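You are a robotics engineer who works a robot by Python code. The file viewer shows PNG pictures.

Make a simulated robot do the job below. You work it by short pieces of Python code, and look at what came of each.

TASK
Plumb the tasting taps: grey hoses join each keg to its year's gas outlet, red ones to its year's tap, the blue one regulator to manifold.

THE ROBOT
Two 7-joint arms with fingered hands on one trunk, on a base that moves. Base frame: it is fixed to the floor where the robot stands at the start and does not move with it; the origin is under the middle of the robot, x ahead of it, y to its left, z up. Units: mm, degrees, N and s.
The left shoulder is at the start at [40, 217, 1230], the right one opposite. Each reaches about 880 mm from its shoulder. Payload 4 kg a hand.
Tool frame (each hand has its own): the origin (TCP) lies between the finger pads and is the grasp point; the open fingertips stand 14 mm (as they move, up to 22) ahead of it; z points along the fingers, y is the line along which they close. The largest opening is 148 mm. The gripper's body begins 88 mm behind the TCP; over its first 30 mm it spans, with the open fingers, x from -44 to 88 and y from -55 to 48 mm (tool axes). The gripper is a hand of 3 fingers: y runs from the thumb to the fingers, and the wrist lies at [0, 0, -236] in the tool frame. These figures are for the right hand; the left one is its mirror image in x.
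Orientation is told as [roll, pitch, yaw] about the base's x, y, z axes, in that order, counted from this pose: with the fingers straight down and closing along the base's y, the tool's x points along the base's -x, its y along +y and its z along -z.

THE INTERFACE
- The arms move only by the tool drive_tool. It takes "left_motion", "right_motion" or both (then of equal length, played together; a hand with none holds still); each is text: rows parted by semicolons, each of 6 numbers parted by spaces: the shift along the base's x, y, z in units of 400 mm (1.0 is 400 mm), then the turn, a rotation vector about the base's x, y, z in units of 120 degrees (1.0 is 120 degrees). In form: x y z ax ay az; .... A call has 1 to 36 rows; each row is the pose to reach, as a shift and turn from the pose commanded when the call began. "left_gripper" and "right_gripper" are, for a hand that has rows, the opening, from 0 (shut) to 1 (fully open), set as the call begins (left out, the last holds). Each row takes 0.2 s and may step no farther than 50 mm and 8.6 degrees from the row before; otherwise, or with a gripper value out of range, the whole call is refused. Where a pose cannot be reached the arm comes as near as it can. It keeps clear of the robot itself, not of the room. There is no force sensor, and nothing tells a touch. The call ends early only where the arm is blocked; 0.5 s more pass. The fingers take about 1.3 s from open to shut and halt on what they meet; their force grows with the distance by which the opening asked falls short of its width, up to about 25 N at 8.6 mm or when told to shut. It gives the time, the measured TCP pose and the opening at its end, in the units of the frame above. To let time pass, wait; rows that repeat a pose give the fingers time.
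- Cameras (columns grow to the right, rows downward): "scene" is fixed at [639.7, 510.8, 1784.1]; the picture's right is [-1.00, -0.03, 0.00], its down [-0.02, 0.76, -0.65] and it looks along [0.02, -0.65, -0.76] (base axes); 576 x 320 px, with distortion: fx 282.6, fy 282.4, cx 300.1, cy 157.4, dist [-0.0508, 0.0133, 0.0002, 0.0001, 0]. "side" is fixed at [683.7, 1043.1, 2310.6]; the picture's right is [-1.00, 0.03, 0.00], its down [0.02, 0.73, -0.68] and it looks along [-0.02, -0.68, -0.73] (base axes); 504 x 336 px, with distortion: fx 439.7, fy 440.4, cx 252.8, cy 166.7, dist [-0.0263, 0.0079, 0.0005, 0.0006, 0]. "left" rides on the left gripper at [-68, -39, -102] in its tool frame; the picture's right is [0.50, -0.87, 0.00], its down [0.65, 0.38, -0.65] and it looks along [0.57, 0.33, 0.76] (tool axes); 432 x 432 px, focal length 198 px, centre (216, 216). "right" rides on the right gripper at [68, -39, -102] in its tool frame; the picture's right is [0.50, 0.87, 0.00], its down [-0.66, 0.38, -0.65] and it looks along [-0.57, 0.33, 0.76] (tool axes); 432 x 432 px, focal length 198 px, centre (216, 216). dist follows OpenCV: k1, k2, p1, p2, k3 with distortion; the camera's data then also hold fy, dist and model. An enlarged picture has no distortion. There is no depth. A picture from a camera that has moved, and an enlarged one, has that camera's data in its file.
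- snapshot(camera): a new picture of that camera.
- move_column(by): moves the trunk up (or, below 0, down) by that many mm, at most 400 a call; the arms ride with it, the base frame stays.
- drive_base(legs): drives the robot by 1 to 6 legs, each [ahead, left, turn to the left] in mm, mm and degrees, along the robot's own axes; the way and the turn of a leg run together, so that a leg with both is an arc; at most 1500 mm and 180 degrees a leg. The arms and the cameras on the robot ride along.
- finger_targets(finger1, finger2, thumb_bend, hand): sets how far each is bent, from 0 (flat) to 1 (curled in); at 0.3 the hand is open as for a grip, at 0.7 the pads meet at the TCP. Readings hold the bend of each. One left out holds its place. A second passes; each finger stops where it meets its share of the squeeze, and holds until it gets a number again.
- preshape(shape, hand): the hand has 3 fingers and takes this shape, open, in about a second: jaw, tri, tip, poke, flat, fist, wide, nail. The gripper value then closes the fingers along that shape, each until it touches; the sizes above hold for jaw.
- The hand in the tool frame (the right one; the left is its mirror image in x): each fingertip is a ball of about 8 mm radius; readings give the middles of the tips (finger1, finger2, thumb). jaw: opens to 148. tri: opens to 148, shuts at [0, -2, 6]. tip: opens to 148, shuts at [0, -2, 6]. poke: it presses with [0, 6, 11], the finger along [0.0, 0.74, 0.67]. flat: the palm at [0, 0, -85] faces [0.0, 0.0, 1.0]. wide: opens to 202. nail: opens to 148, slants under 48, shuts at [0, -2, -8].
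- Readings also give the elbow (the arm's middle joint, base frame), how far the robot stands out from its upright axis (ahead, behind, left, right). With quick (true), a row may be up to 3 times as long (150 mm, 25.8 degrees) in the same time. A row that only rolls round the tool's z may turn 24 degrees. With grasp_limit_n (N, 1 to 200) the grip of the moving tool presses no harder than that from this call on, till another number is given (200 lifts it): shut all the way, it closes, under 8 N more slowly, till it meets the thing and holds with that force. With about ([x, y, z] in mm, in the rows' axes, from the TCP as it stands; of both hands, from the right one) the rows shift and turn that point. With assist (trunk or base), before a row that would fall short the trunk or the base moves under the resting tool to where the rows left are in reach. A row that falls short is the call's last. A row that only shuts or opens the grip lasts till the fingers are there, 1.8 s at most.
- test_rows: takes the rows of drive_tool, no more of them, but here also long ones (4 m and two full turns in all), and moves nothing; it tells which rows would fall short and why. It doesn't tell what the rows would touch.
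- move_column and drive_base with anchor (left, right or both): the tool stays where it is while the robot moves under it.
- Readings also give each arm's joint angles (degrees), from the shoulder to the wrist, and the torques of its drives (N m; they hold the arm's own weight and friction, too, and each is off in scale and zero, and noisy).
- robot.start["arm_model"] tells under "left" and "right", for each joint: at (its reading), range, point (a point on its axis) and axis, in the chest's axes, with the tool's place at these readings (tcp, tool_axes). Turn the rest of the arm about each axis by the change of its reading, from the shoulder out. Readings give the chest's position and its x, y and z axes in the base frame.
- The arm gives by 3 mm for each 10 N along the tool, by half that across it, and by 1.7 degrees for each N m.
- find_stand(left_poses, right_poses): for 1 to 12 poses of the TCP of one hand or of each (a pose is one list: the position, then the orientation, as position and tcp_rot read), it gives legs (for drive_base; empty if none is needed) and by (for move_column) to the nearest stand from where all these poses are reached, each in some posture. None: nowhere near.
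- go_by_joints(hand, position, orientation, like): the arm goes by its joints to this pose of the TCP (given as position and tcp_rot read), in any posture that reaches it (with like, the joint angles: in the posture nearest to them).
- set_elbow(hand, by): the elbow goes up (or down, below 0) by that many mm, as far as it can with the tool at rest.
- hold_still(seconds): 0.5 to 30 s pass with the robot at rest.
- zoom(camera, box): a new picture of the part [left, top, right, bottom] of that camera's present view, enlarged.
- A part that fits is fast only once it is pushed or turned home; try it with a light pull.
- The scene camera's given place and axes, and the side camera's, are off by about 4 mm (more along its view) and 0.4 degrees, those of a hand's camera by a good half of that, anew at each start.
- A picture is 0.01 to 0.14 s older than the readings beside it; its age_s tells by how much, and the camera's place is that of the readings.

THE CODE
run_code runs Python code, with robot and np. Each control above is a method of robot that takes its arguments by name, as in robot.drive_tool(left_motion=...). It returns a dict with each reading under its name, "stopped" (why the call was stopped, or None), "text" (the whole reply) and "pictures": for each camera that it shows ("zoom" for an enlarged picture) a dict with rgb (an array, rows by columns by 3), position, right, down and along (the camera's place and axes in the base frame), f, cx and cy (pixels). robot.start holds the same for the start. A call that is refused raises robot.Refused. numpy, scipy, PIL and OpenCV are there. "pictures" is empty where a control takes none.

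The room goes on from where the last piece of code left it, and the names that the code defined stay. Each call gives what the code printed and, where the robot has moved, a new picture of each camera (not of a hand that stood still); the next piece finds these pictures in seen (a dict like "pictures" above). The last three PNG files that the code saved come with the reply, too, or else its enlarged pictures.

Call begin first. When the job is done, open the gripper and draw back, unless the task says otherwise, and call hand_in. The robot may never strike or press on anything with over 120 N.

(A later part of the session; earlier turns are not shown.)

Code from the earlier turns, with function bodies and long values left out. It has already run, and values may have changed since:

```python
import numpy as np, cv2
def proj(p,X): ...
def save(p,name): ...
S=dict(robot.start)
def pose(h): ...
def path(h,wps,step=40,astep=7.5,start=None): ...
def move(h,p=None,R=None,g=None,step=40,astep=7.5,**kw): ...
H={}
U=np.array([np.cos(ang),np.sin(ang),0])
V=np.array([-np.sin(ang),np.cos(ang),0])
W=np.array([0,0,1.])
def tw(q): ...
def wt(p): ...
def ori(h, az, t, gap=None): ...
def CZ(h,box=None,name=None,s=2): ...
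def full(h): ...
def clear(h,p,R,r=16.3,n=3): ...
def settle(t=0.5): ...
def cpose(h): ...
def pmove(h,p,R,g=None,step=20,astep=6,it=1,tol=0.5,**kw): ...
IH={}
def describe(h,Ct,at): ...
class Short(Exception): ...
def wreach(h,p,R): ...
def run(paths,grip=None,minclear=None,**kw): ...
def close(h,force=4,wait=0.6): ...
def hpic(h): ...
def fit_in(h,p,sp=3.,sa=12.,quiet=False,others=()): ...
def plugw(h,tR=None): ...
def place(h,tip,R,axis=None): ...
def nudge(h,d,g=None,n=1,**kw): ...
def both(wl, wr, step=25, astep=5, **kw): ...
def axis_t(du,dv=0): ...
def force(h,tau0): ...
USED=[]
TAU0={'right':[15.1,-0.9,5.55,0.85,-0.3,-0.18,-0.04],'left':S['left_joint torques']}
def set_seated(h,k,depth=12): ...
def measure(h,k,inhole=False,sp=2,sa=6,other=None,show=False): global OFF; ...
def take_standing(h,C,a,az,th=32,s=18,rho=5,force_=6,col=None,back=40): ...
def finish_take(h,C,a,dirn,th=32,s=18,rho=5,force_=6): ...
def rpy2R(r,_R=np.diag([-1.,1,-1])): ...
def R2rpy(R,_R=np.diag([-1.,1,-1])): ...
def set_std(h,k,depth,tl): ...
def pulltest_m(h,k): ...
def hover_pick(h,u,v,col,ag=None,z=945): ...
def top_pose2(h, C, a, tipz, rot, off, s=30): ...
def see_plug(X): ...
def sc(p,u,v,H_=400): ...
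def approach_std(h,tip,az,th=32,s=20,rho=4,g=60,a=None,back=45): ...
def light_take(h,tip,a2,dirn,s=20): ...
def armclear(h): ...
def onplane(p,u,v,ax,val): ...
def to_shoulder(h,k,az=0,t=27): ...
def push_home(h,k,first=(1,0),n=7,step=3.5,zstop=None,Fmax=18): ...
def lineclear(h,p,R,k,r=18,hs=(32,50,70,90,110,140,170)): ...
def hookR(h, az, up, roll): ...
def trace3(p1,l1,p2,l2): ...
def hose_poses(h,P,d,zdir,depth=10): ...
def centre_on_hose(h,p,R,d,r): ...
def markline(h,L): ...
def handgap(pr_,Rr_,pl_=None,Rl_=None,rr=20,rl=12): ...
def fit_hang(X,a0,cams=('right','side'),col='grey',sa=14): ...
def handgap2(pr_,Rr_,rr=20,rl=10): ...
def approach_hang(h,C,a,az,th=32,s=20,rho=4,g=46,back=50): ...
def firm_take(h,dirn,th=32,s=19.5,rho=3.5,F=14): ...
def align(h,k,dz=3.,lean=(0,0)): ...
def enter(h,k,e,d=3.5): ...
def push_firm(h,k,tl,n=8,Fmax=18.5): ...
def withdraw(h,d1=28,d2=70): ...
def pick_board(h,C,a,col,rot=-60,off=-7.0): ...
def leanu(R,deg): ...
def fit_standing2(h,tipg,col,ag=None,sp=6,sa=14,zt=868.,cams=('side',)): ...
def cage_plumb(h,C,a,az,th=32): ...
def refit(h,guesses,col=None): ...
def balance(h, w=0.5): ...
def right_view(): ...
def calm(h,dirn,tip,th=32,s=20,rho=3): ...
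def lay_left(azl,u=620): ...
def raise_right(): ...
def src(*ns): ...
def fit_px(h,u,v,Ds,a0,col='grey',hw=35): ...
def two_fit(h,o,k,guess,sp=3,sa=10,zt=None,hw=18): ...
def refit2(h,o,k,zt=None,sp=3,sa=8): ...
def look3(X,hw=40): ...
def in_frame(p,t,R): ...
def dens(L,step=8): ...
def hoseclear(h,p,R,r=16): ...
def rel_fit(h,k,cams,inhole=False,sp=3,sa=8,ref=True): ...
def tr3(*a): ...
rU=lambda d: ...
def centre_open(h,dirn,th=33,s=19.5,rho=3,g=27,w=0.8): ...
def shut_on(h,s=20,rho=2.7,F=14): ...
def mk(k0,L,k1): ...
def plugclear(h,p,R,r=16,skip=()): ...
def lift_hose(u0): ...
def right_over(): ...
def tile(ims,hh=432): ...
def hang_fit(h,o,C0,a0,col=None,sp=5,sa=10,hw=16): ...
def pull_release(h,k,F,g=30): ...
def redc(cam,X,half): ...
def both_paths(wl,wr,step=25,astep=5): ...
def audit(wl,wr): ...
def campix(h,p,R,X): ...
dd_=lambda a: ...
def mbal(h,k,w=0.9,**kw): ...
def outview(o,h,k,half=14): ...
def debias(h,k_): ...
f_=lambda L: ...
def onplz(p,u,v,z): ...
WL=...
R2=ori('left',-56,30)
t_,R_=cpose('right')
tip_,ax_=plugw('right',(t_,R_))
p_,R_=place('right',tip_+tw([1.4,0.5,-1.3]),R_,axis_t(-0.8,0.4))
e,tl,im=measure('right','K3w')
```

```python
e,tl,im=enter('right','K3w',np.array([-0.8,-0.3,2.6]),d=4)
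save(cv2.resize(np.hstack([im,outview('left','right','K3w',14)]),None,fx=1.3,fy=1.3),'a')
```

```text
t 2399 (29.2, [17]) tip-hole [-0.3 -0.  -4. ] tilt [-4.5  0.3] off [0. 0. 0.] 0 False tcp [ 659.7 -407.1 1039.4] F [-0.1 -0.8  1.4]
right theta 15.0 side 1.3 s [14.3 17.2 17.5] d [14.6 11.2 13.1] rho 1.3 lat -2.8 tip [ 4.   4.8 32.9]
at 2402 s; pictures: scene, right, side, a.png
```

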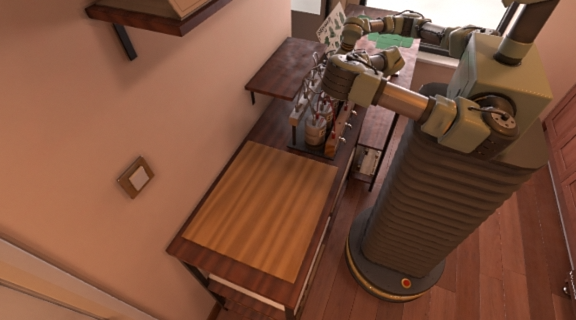

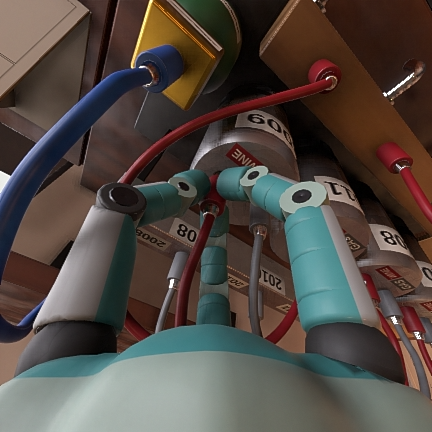

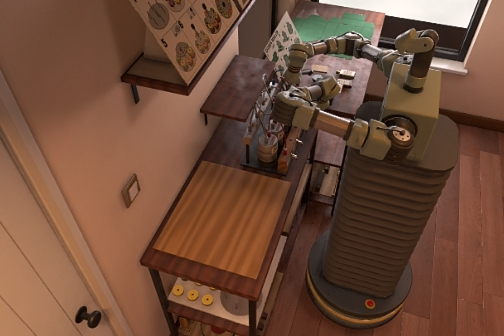

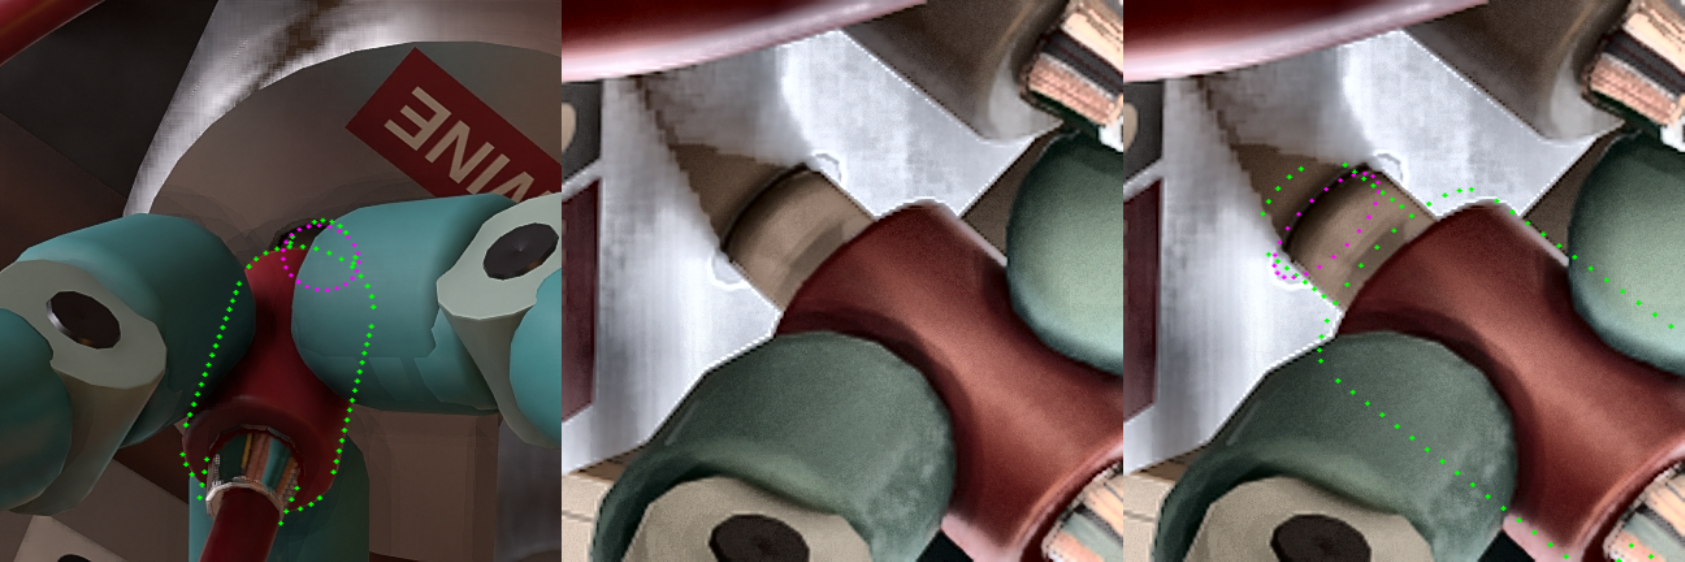

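```python
nudge('right',tw([-0.4,0,-2.5]));close('right',25,0)
for i in range(5):
    nudge('right',tw([0,0,-3.5]));e,tl,im=measure('right','K3w',True,sp=2,sa=5);F_=force('right',TAU0['right'])[2]
    if F_>17:break
save(cv2.resize(np.hstack([im,outview('left','right','K3w',18)]),None,fx=1.3,fy=1.3),'a')
```

```text
gap 10.9 [[10.8, 4.1, 3.5], [-11.9, 7.2, 5.9], [1.4, -10.8, 4.8]]
t 2406 (25.4, [12]) tip-hole [-0.1 -0.4 -7.5] tilt [-0.9 -3.2] off [0. 0. 0.] 0 False tcp [ 659.1 -405.1 1034.8] F [-0.1 -0.7  3.4]
right theta 10.3 side 3.0 s [14.8 16.4 15.8] d [12.9 11.9 12.3] rho 0.8 lat -1.7 tip [ 3.3  2.3 32.2]
t 2409 (26.1, [12]) tip-hole [ 0.1 -0.2 -7.6] tilt [ 1. -2.] off [0. 0. 0.] 0 False tcp [ 658.5 -405.5 1033.7] F [-1.  -0.1  7.6]
right theta 9.3 side 1.1 s [13.9 14.8 15. ] d [12.8 12.1 12.2] rho 0.7 lat -1.7 tip [ 2.4  2.8 31.2]
t 2413 (25.5, [9]) tip-hole [-0.7 -0.4 -8.9] tilt [-4.5 -2.6] off [0. 0. 0.] 0 False tcp [ 659.6 -405.9 1032.9] F [-3.3 -1.2 12.5]
right theta 14.1 side 3.9 s [13.4 16.4 15.4] d [13.3 11.1 12.9] rho 1.0 lat -2.4 tip [ 4.3  3.2 31.4]
t 2416 (22.7, [11]) tip-hole [  0.2  -0.7 -11. ] tilt [ 0.9 -3.9] off [0. 0. 0.] 0 False tcp [ 659.1 -404.7 1028.5] F [-3.1 -0.8 10.7]
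right theta 8.4 side 2.9 s [12.4 13.4 13. ] d [12.4 12.7 11.6] rho 0.5 lat -1.0 tip [ 2.7  1.3 29.5]
t 2419 (23.9, [10]) tip-hole [ -0.8  -0.  -14. ] tilt [-3.4  0.2] off [0. 0. 0.] 0 False tcp [ 659.4 -406.7 1027.5] F [-3.5 -2.5 17.2]
right theta 14.2 side 1.1 s [13.2 16.4 15.6] d [12.9 11.3 12.6] rho 0.6 lat -2.1 tip [ 4.2  4.3 31. ]
at 2422 s; pictures: scene, right, side, a.png
```

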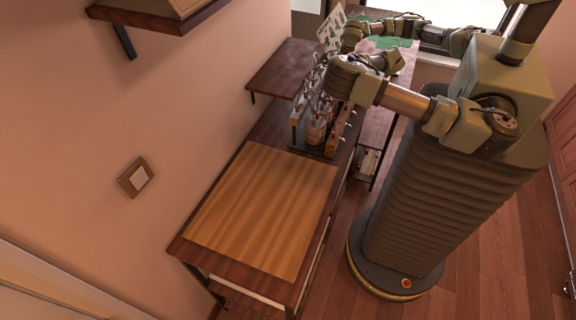

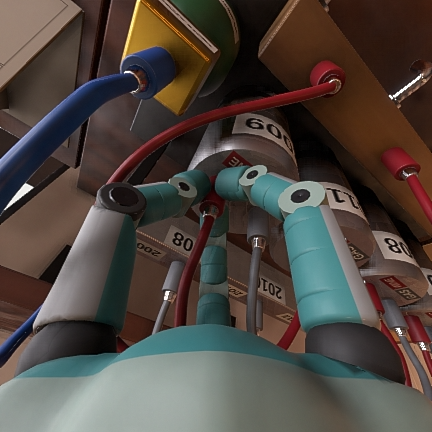

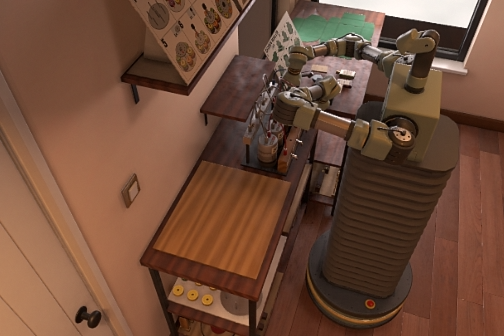

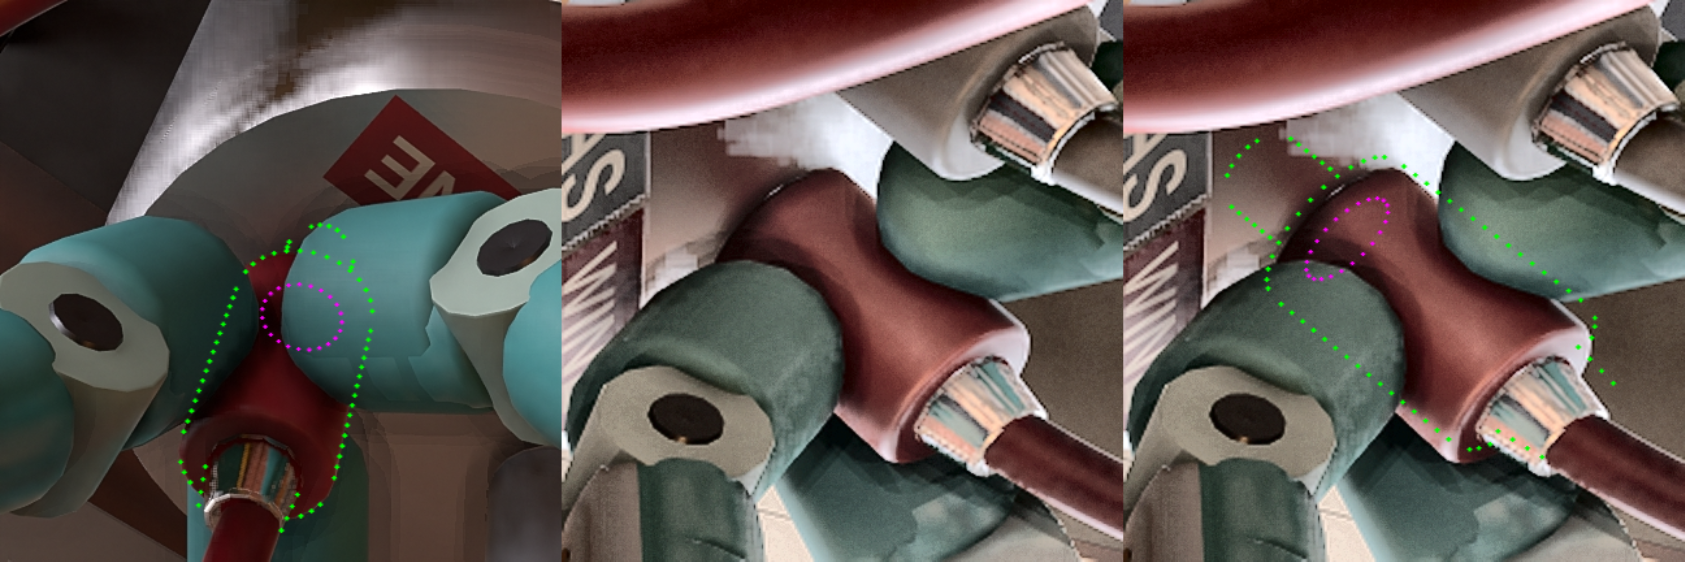

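```python
nudge('right',tw([-1.2,-0.8,0]))
e,tl,im=pull_release('right','K3w',F_,g=24);USED.append('K3w')
i2=outview('left','right','K3w',18)
t_,R_=pose('right');tl_,Rl_=pose('left')
both([(tl_,Rl_),(tl_+tw([0,15,0]),Rl_),(tw([505,-190,1100]),ori('left',-50,24))],[(t_+W*24,None),(t_+W*36-45*dd_(-20),None),(t_+W*52-135*dd_(-12),None)],step=10,astep=5);settle(0.5)
save(cv2.resize(np.hstack([im,i2]),None,fx=1.3,fy=1.3),'a')
```

```text
unloaded [3.6 2.3 1. ]
pull 0.4 -3.3
pull 1.7 -8.4
t 2432 (40.9, [21]) tip-hole [ -1.1   0.7 -12.2] tilt [-5.3  3.7] off [0. 0. 0.] 0 False tcp [ 658.6 -408.8 1033.1] F [-0.2  0.2 -3.8]
right theta 17.1 side -1.6 s [10.6 20.5 20.4] d [22.6 15.8 23.3] rho 1.9 lat -3.8 tip [ 3.7  7.4 34.6]
at 2439 s; pictures: scene, right, left, side, a.png
```

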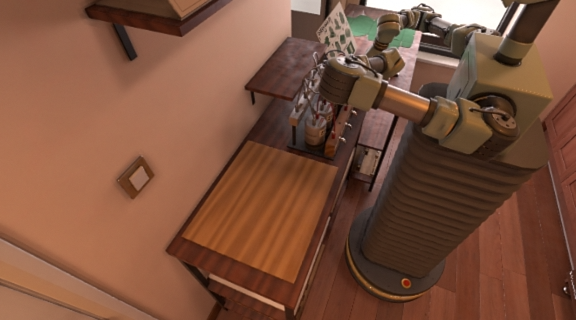

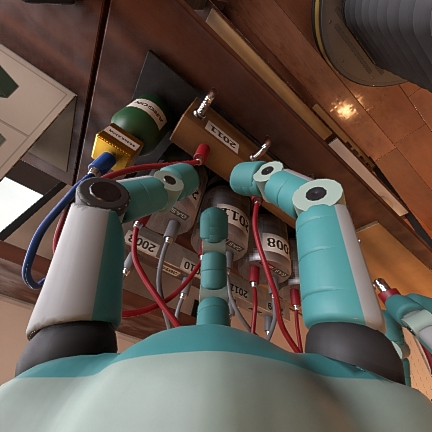

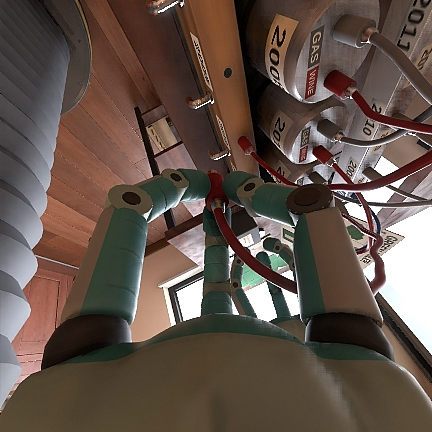

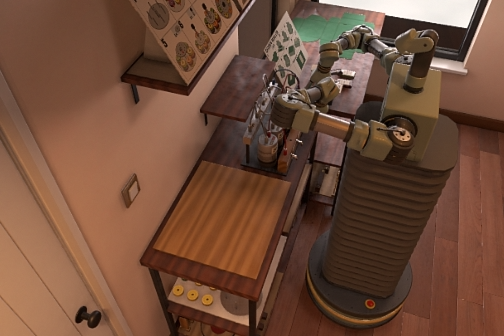

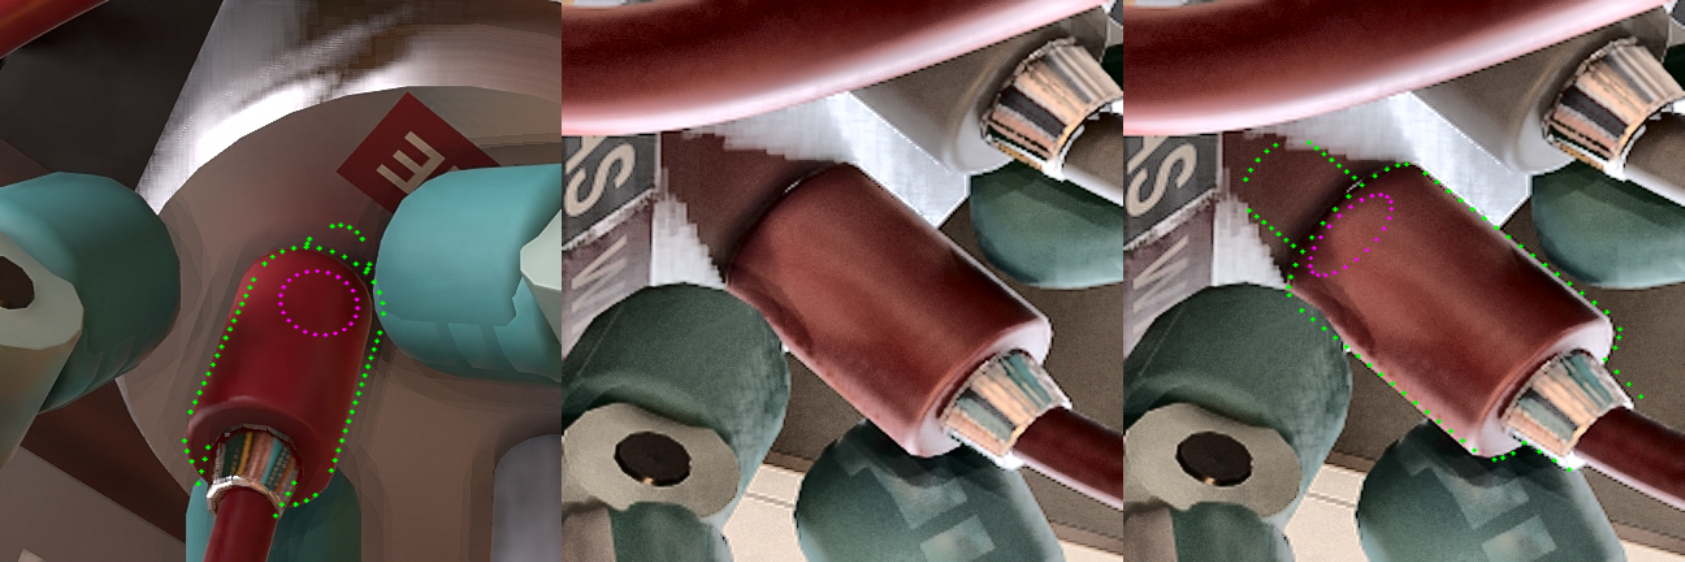

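```python
im=fit_in('left',hpic('left'),2,8)
p_,R_=place('left',H['T1']+W*14,ori('left',-14,19),axis_t(0))
WR=[(tw([500,-400,1080]),ori('right',20,20)),(tw([498,-385,1050]),ori('right',52,34)),(tw([498,-385,1050]),ori('right',52,34))]
WL=[(tw([505,-195,1075]),ori('left',-35,20)),(p_-40*U+W*35,R_),(p_,R_)]
audit(WL,WR);print(campix('right',*WR[-1],H['T1']),clear('right',*WR[-1],r=50),hoseclear('right',*WR[-1],50),plugclear('left',p_-26*W,R_),clear('left',p_-26*W,R_));save(im,'a')
```

```text
(26.4, [21]) left theta 8.8 side -1.9 s [17.6 21.8 21.1] d [14.2 10.3 14.5] rho 1.0 lat 1.8 tip [-3.   2.5 37.3]
left hose {'B': 219, 'RB': 4, 'K3M0': 104, 'M3K1': 42, 'M2K0': 78, 'M1K2': 55, 'RC': 91, 'RA': 6} env ('keg1', 15.6) plug ('K1g', 39.3) reach 359 485
right hose {'B': 96, 'RB': 145, 'K3M0': 109, 'M3K1': 164, 'M2K0': 165, 'M1K2': 132, 'RC': 71, 'RA': 87} env ('taps', 96.3) plug ('T3', 81.1) reach 277 314
gap 100 dist 191 213
(array([177.89088625, 180.57681936]), array([ 496.18674895, -497.40568859, 1112.53537634]), np.float64(353.6238068869031)) [('keg3', 78.8), ('taps', 85.3), ('reg', 92.2)] {'B': 88, 'RB': 193, 'K3M0': 106, 'M3K1': 183, 'M2K0': 206, 'M1K2': 155, 'RC': 55, 'RA': 105} ('K1g', 39.3) [('tap', 8.4), ('keg1', 14.7), ('taps', 18.7)]
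at 2439 s; pictures: a.png
```

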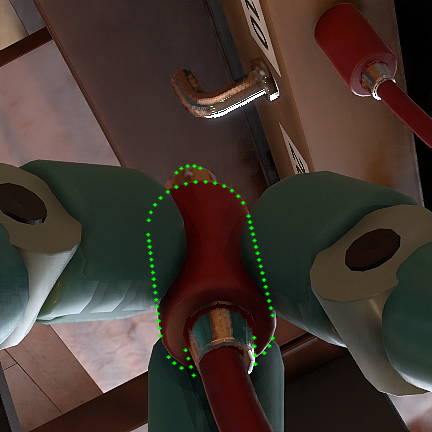

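```python
Rr=ori('right',62,32);pr_o=tw([515,-400,1040]);print(campix('right',pr_o,Rr,H['T1']),clear('right',pr_o,Rr,r=50),hoseclear('right',pr_o,Rr,50),round(wreach('right',pr_o,Rr)))
WR=[(tw([515,-400,1075]),ori('right',20,15)),(pr_o,Rr)]
try:run({'right':path('right',WR,20,6)},grip={'right':95/148})
except Short as ex:print(ex)
run({'left':path('left',WL,12,5)});settle(0.5)
TAU0['left']=S['left_joint torques']
e,tl,im=measure('left','T1',show=True);save(cv2.resize(np.hstack([im,outview('right','left','T1',18)]),None,fx=1.3,fy=1.3),'a')
```

```text
(array([162.46501203, 182.20675879]), array([ 533.7835903 , -509.03762647, 1105.62753042]), np.float64(353.57136061239885)) [('keg3', 58.6), ('taps', 69.2), ('reg', 72.4)] {'B': 65, 'RB': 190, 'K3M0': 91, 'M3K1': 166, 'M2K0': 195, 'M1K2': 148, 'RC': 35, 'RA': 105} 354
{}
t 2447 (27.0, [20]) tip-hole [ 0.6 -0.3 12.5] tilt [2.1 1.2] off [0. 0. 0.] 0 False tcp [ 577.9 -195.3  995.8] F [0. 0. 0.]
left theta 6.9 side -3.4 s [19.4 22.8 22.2] d [15.1  9.5 15.3] rho 1.1 lat 2.6 tip [-2.1  1.9 38.4]
at 2447 s; pictures: scene, right, left, side, a.png
```

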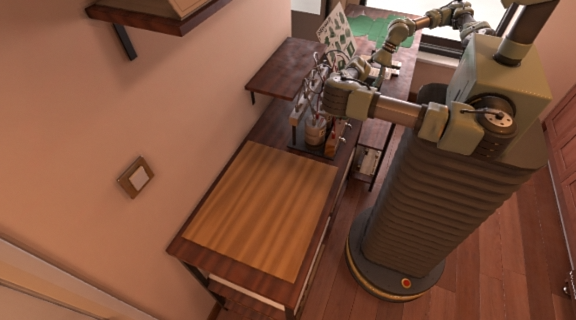

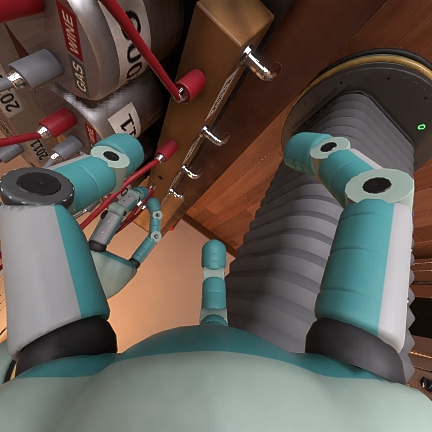

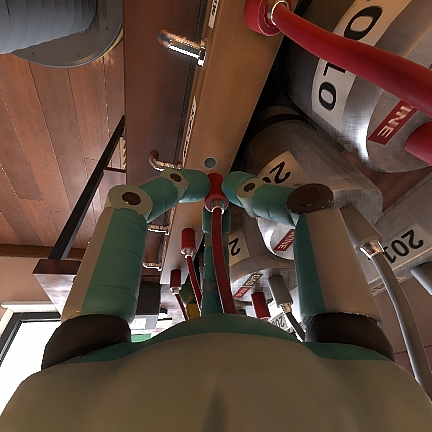

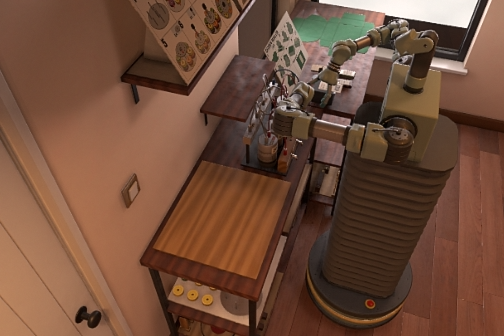

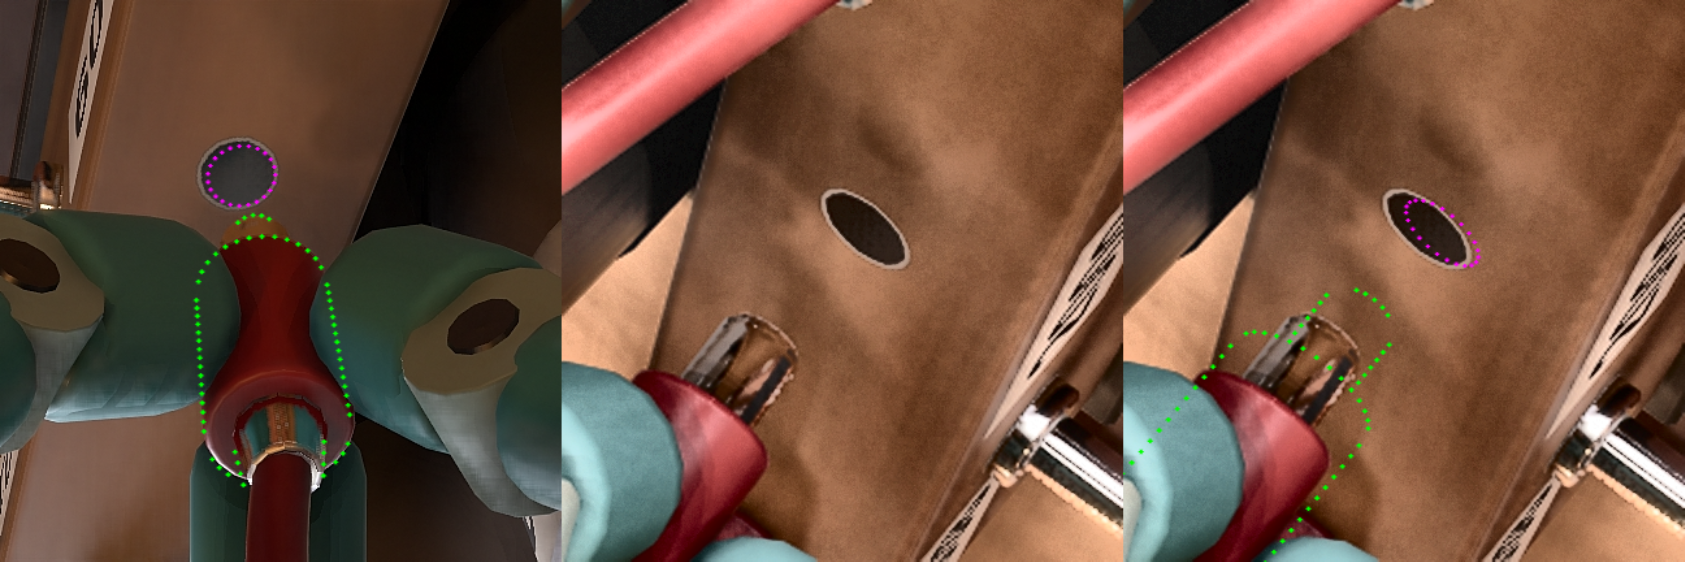

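```python
print(debias('left',3.2));describe('left',*IH['left'])
t_,R_=cpose('left');p_,R_=place('left',H['T1']+tw([-0.45,0.45,3]),R_,axis_t(0.8,0.4));print(clear('left',p_-15*W,R_),plugclear('left',p_-15*W,R_));pmove('left',p_,R_,step=6,astep=3,it=0)
e,tl,im=measure('left','T1');save(cv2.resize(np.hstack([im,outview('right','left','T1',14)]),None,fx=1.3,fy=1.3),'a')
```

```text
[-0.76872573  1.67792249  2.61412258]
left theta 6.9 side -3.4 s [16.8 20.2 19.6] d [13.8 11.3 14.3] rho 0.1 lat 1.0 tip [-3.4  1.1 35.6]
[('tap', 7.1), ('keg1', 13.9), ('taps', 17.3)] ('K1g', 38.4)
t 2448 (24.5, [19]) tip-hole [ 1.2 -1.1  2.1] tilt [1.  0.3] off [0. 0. 0.] 0 False tcp [ 579.5 -195.9  984.6] F [0.3 0.6 0.7]
left theta 6.8 side -3.5 s [18.7 22.  21.4] d [14.7 10.  14.9] rho 0.9 lat 2.1 tip [-2.4  1.6 37.6]
at 2448 s; pictures: scene, left, side, a.png
```

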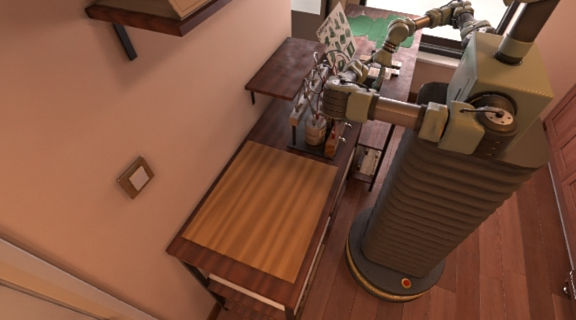

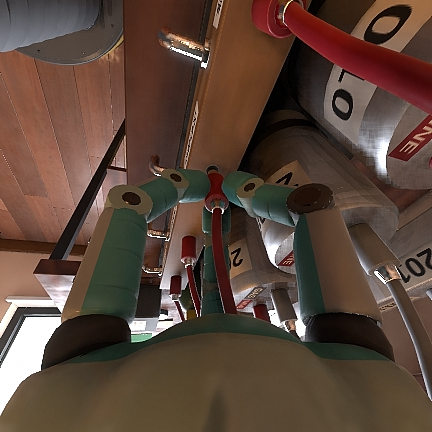

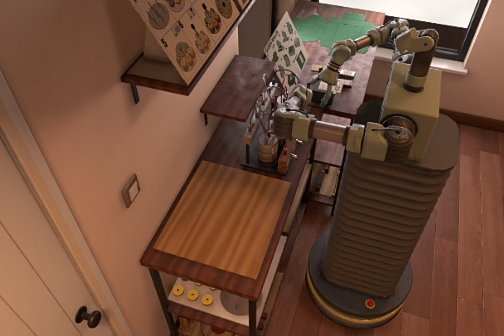

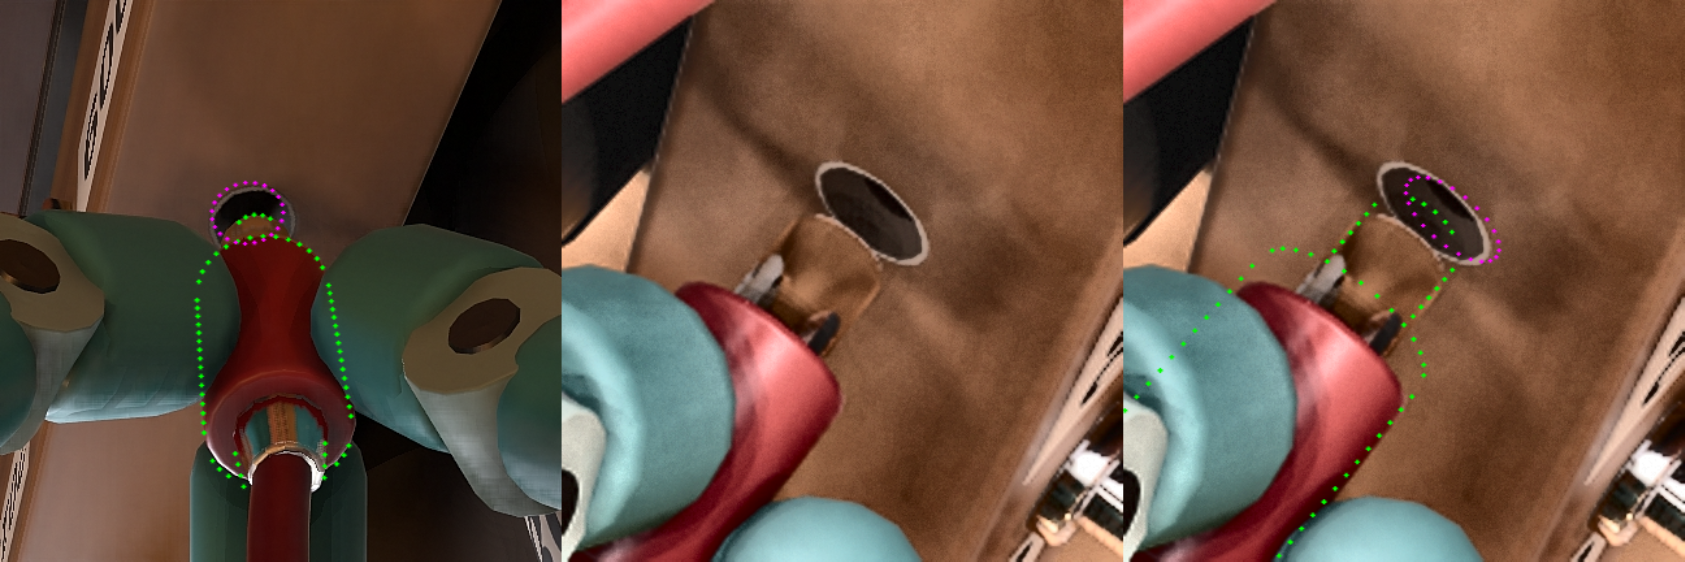

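```python
e,tl,im=enter('left','T1',np.array([0.2,0.6,3.8]),d=4)
save(cv2.resize(np.hstack([im,outview('right','left','T1',14)]),None,fx=1.3,fy=1.3),'a')
```

```text
t 2450 (21.5, [16]) tip-hole [-0.2  0.5 -6.6] tilt [-1.8  3.9] off [0. 0. 0.] 0 False tcp [ 579.8 -196.7  976.7] F [-0.3  0.1  2.9]
left theta 10.4 side -6.4 s [18.5 23.6 21.5] d [14.4 10.1 14. ] rho 0.7 lat 1.8 tip [-5.4  1.  37.9]
at 2450 s; pictures: scene, left, side, a.png
```

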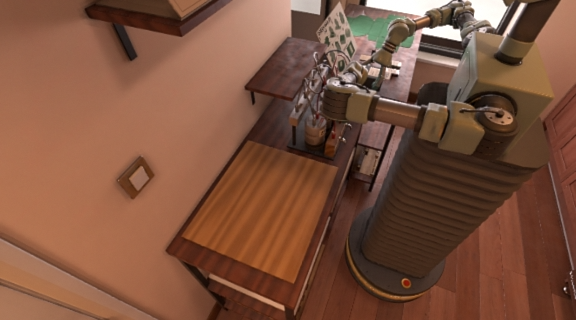

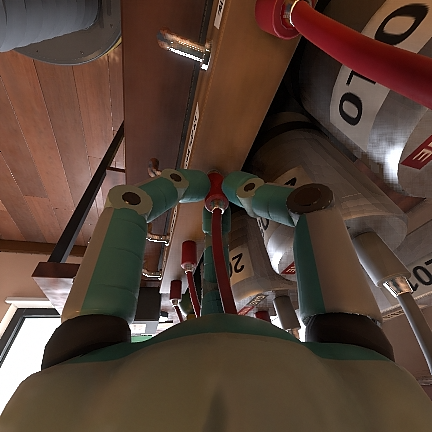

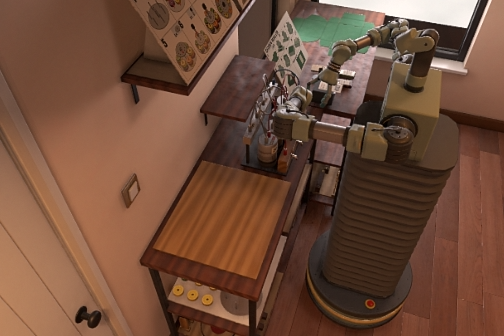

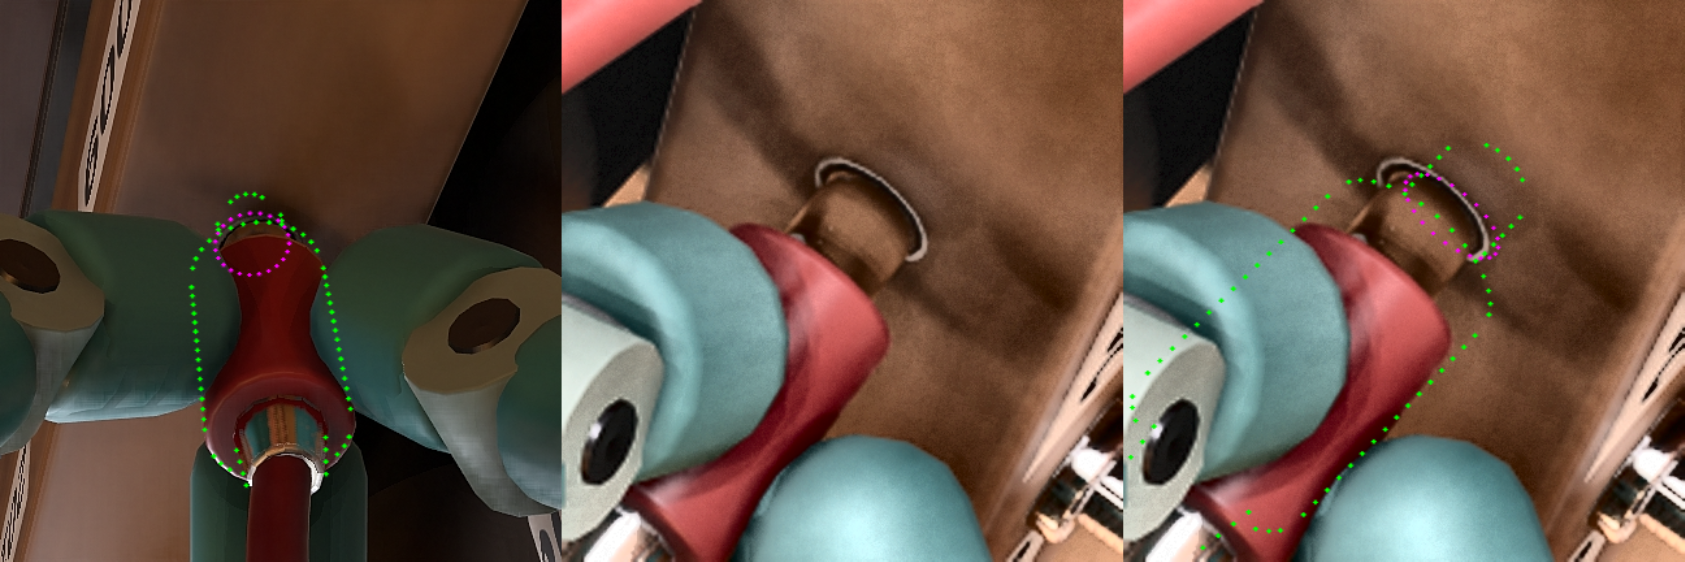

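```python
nudge('left',tw([0,0,-2.5]));close('left',25,0)
for i in range(6):
    nudge('left',tw([0,0,-3.5]));Fv=force('left',TAU0['left']);F_=Fv[2];print(wt(cpose('left')[0]).round(1),Fv)
    if F_>17:break
debias('left',3);save(cv2.resize(np.hstack([hpic('left')['rgb'],outview('right','left','T1',18)]),None,fx=1.3,fy=1.3),'a')
```

```text
gap 15.1 [[-11.5, 6.8, 5.0], [10.8, 6.2, 5.0], [-0.2, -12.0, 3.6]]
[ 578.6 -196.7  974.6] [0.5 0.7 5.6]
[ 578.3 -196.7  972.3] [ 0.6  0.7 11.3]
[ 578.4 -195.9  970.7] [ 0.3  1.2 15.7]
[ 578.7 -196.6  966.2] [-0.   1.1 13.9]
[ 579.2 -196.1  965.4] [-0.5  2.1 19.8]
at 2456 s; pictures: scene, left, side, a.png
```

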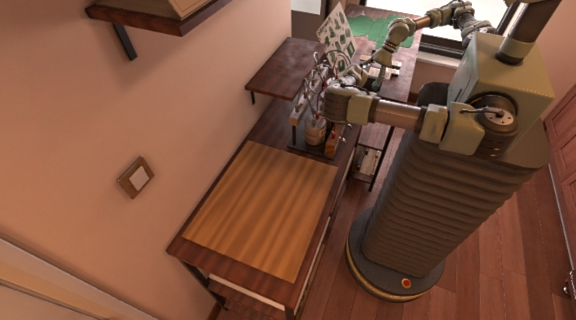

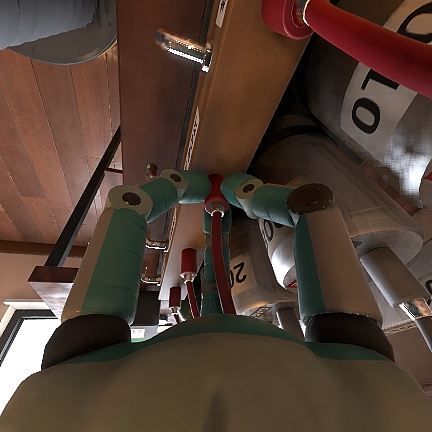

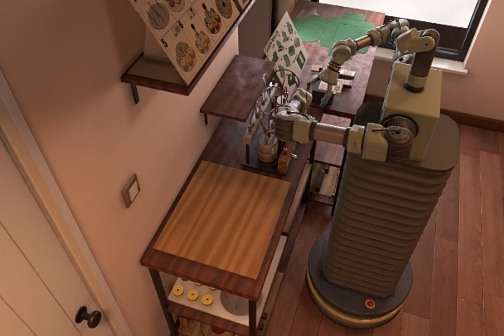

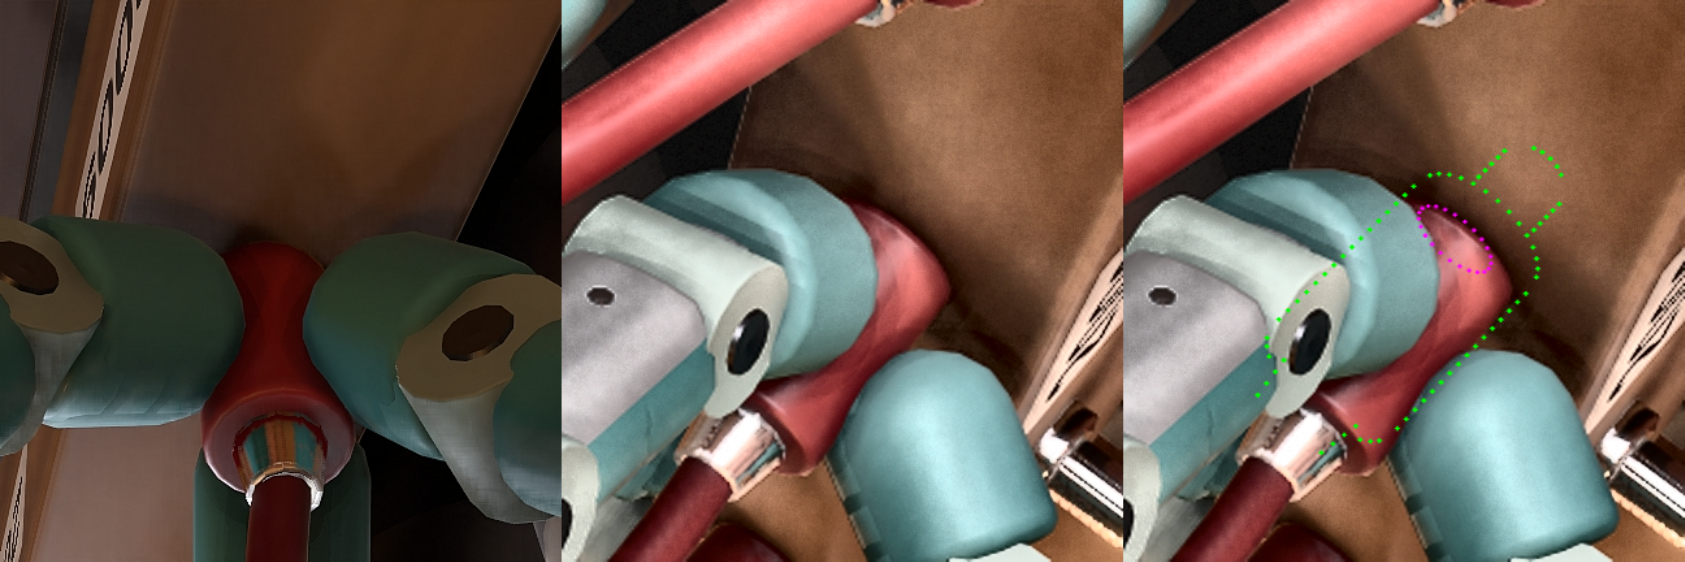

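```python
e,tl,im=pull_release('left','T1',F_,g=30);USED.append('T1')
t_,R_=pose('left')
run({'left':path('left',[(t_+W*22,None),(t_+W*40-45*U+10*V,None),(t_+W*90-85*U+25*V,None)],12,5)});settle(0.5)
set_seated('left','T1');save(cv2.resize(np.hstack([im,outview('right','left','T1',20)]),None,fx=1.3,fy=1.3),'a')
```

```text
unloaded [ 3.  -3.3 -1.6]
pull -0.4 -5.9
pull -0.1 -9.0
t 2461 (30.5, [39]) tip-hole [ -0.7   0.5 -12.9] tilt [0.3 3.6] off [0. 0. 0.] 0 False tcp [ 577.  -196.   971.5] F [ 0.1 -0.9 -1.6]
left theta 8.0 side -6.5 s [18.6 25.1 20.9] d [24.5 20.1 24.3] rho 2.0 lat 2.2 tip [-3.2 -0.1 39.4]
at 2464 s; pictures: scene, left, side, a.png
```

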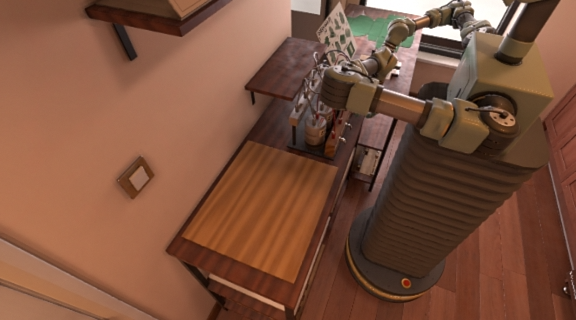

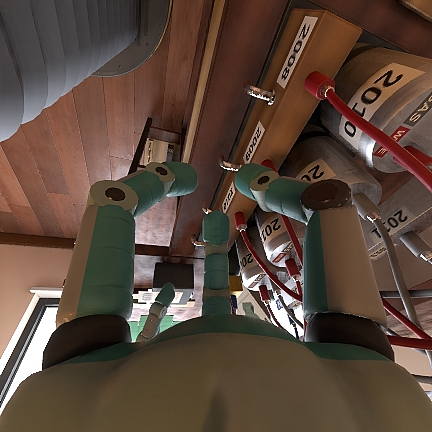

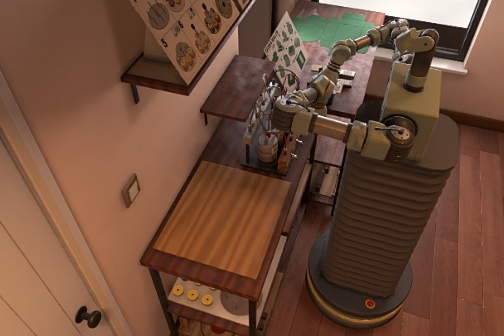

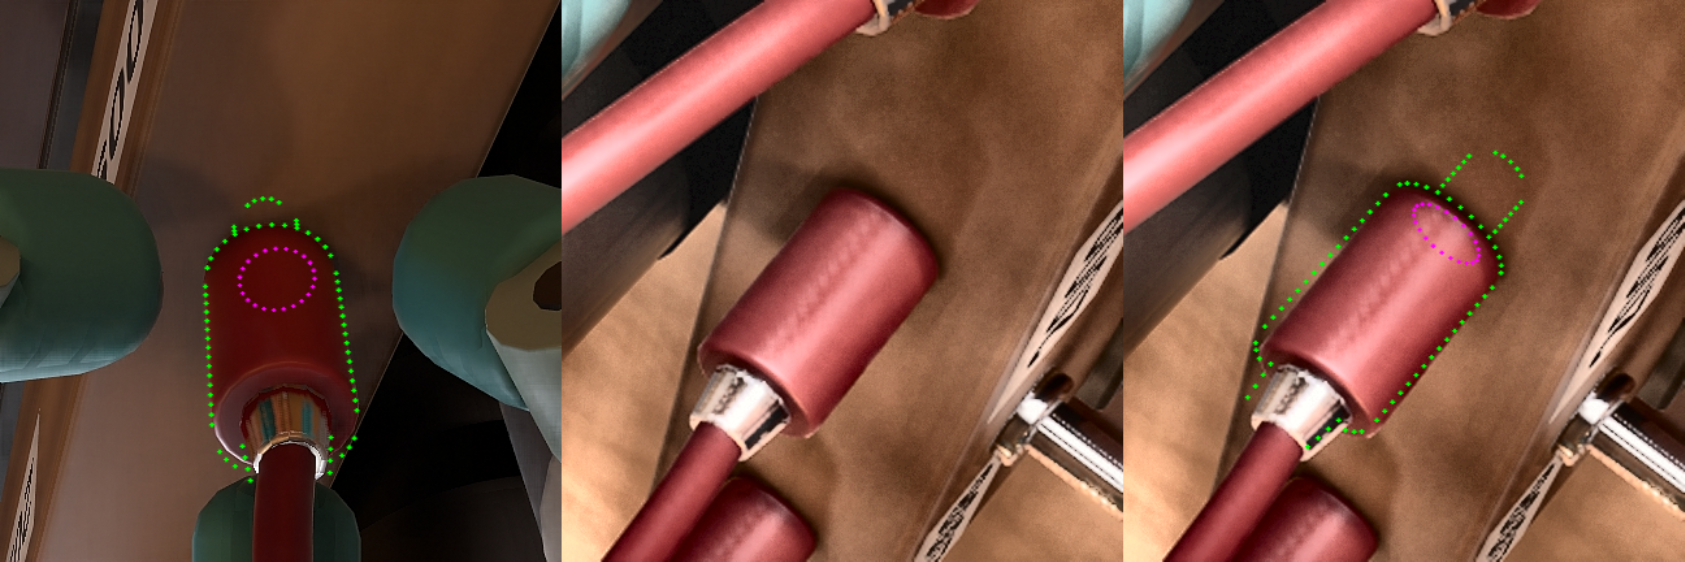

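```python
try:run({'left':path('left',[(tw([495,-60,1080]),ori('left',-40,18)),(tw([520,30,1050]),ori('left',-62,36))],25,6)},grip={'left':120/148})
except Short as ex:print(ex)
run({'right':path('right',[(tw([515,-420,1050]),ori('right',45,34))],20,6)},grip={'right':120/148});settle(0.5)
def sheet(cam,ks,name,sz=288,per=6):
    f0=full(cam);ims=[]
    for k in ks:
        X=H[k]+W*12;d=(X-f0['position'])@f0['along'];u=proj(f0,X)
        if d<30 or not(8<u[0]<424 and 8<u[1]<424):im=np.zeros((sz,sz,3),np.uint8)
        else:
            hf=int(np.clip(198*26/d,10,50));c=np.clip(u,hf,432-hf);q=CZ(cam,[c[0]-hf,c[1]-hf,c[0]+hf,c[1]+hf],None,s=1)
            a,b=proj(q,H[k]),proj(q,H[k]+W*26);ang=np.degrees(np.arctan2(b[0]-a[0],-(b[1]-a[1])));m=proj(q,X)
            M=cv2.getRotationMatrix2D((float(m[0]),float(m[1])),ang,sz/432*1.15);M[:,2]+=np.array([sz/2,sz/2])-m
            im=cv2.warpAffine(q['rgb'],M,(sz,sz));im=(255*(im/255.)**0.75).astype(np.uint8)
        cv2.putText(im,k,(5,22),cv2.FONT_HERSHEY_SIMPLEX,0.7,(255,255,0),2);ims.append(im)
    while len(ims)%per:ims.append(np.zeros((sz,sz,3),np.uint8))
    save(np.vstack([np.hstack(ims[i:i+per]) for i in range(0,len(ims),per)]),name)
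ALLK=['T0','T1','T2','T3','R','Min','K0g','K0w','K1g','K1w','M0','M1','K2g','K2w','K3g','K3w','M2','M3']
sheet('left',ALLK,'a');sheet('right',ALLK,'b')
```

```text
at 2469 s; pictures: scene, right, left, side, a.png, b.png
```

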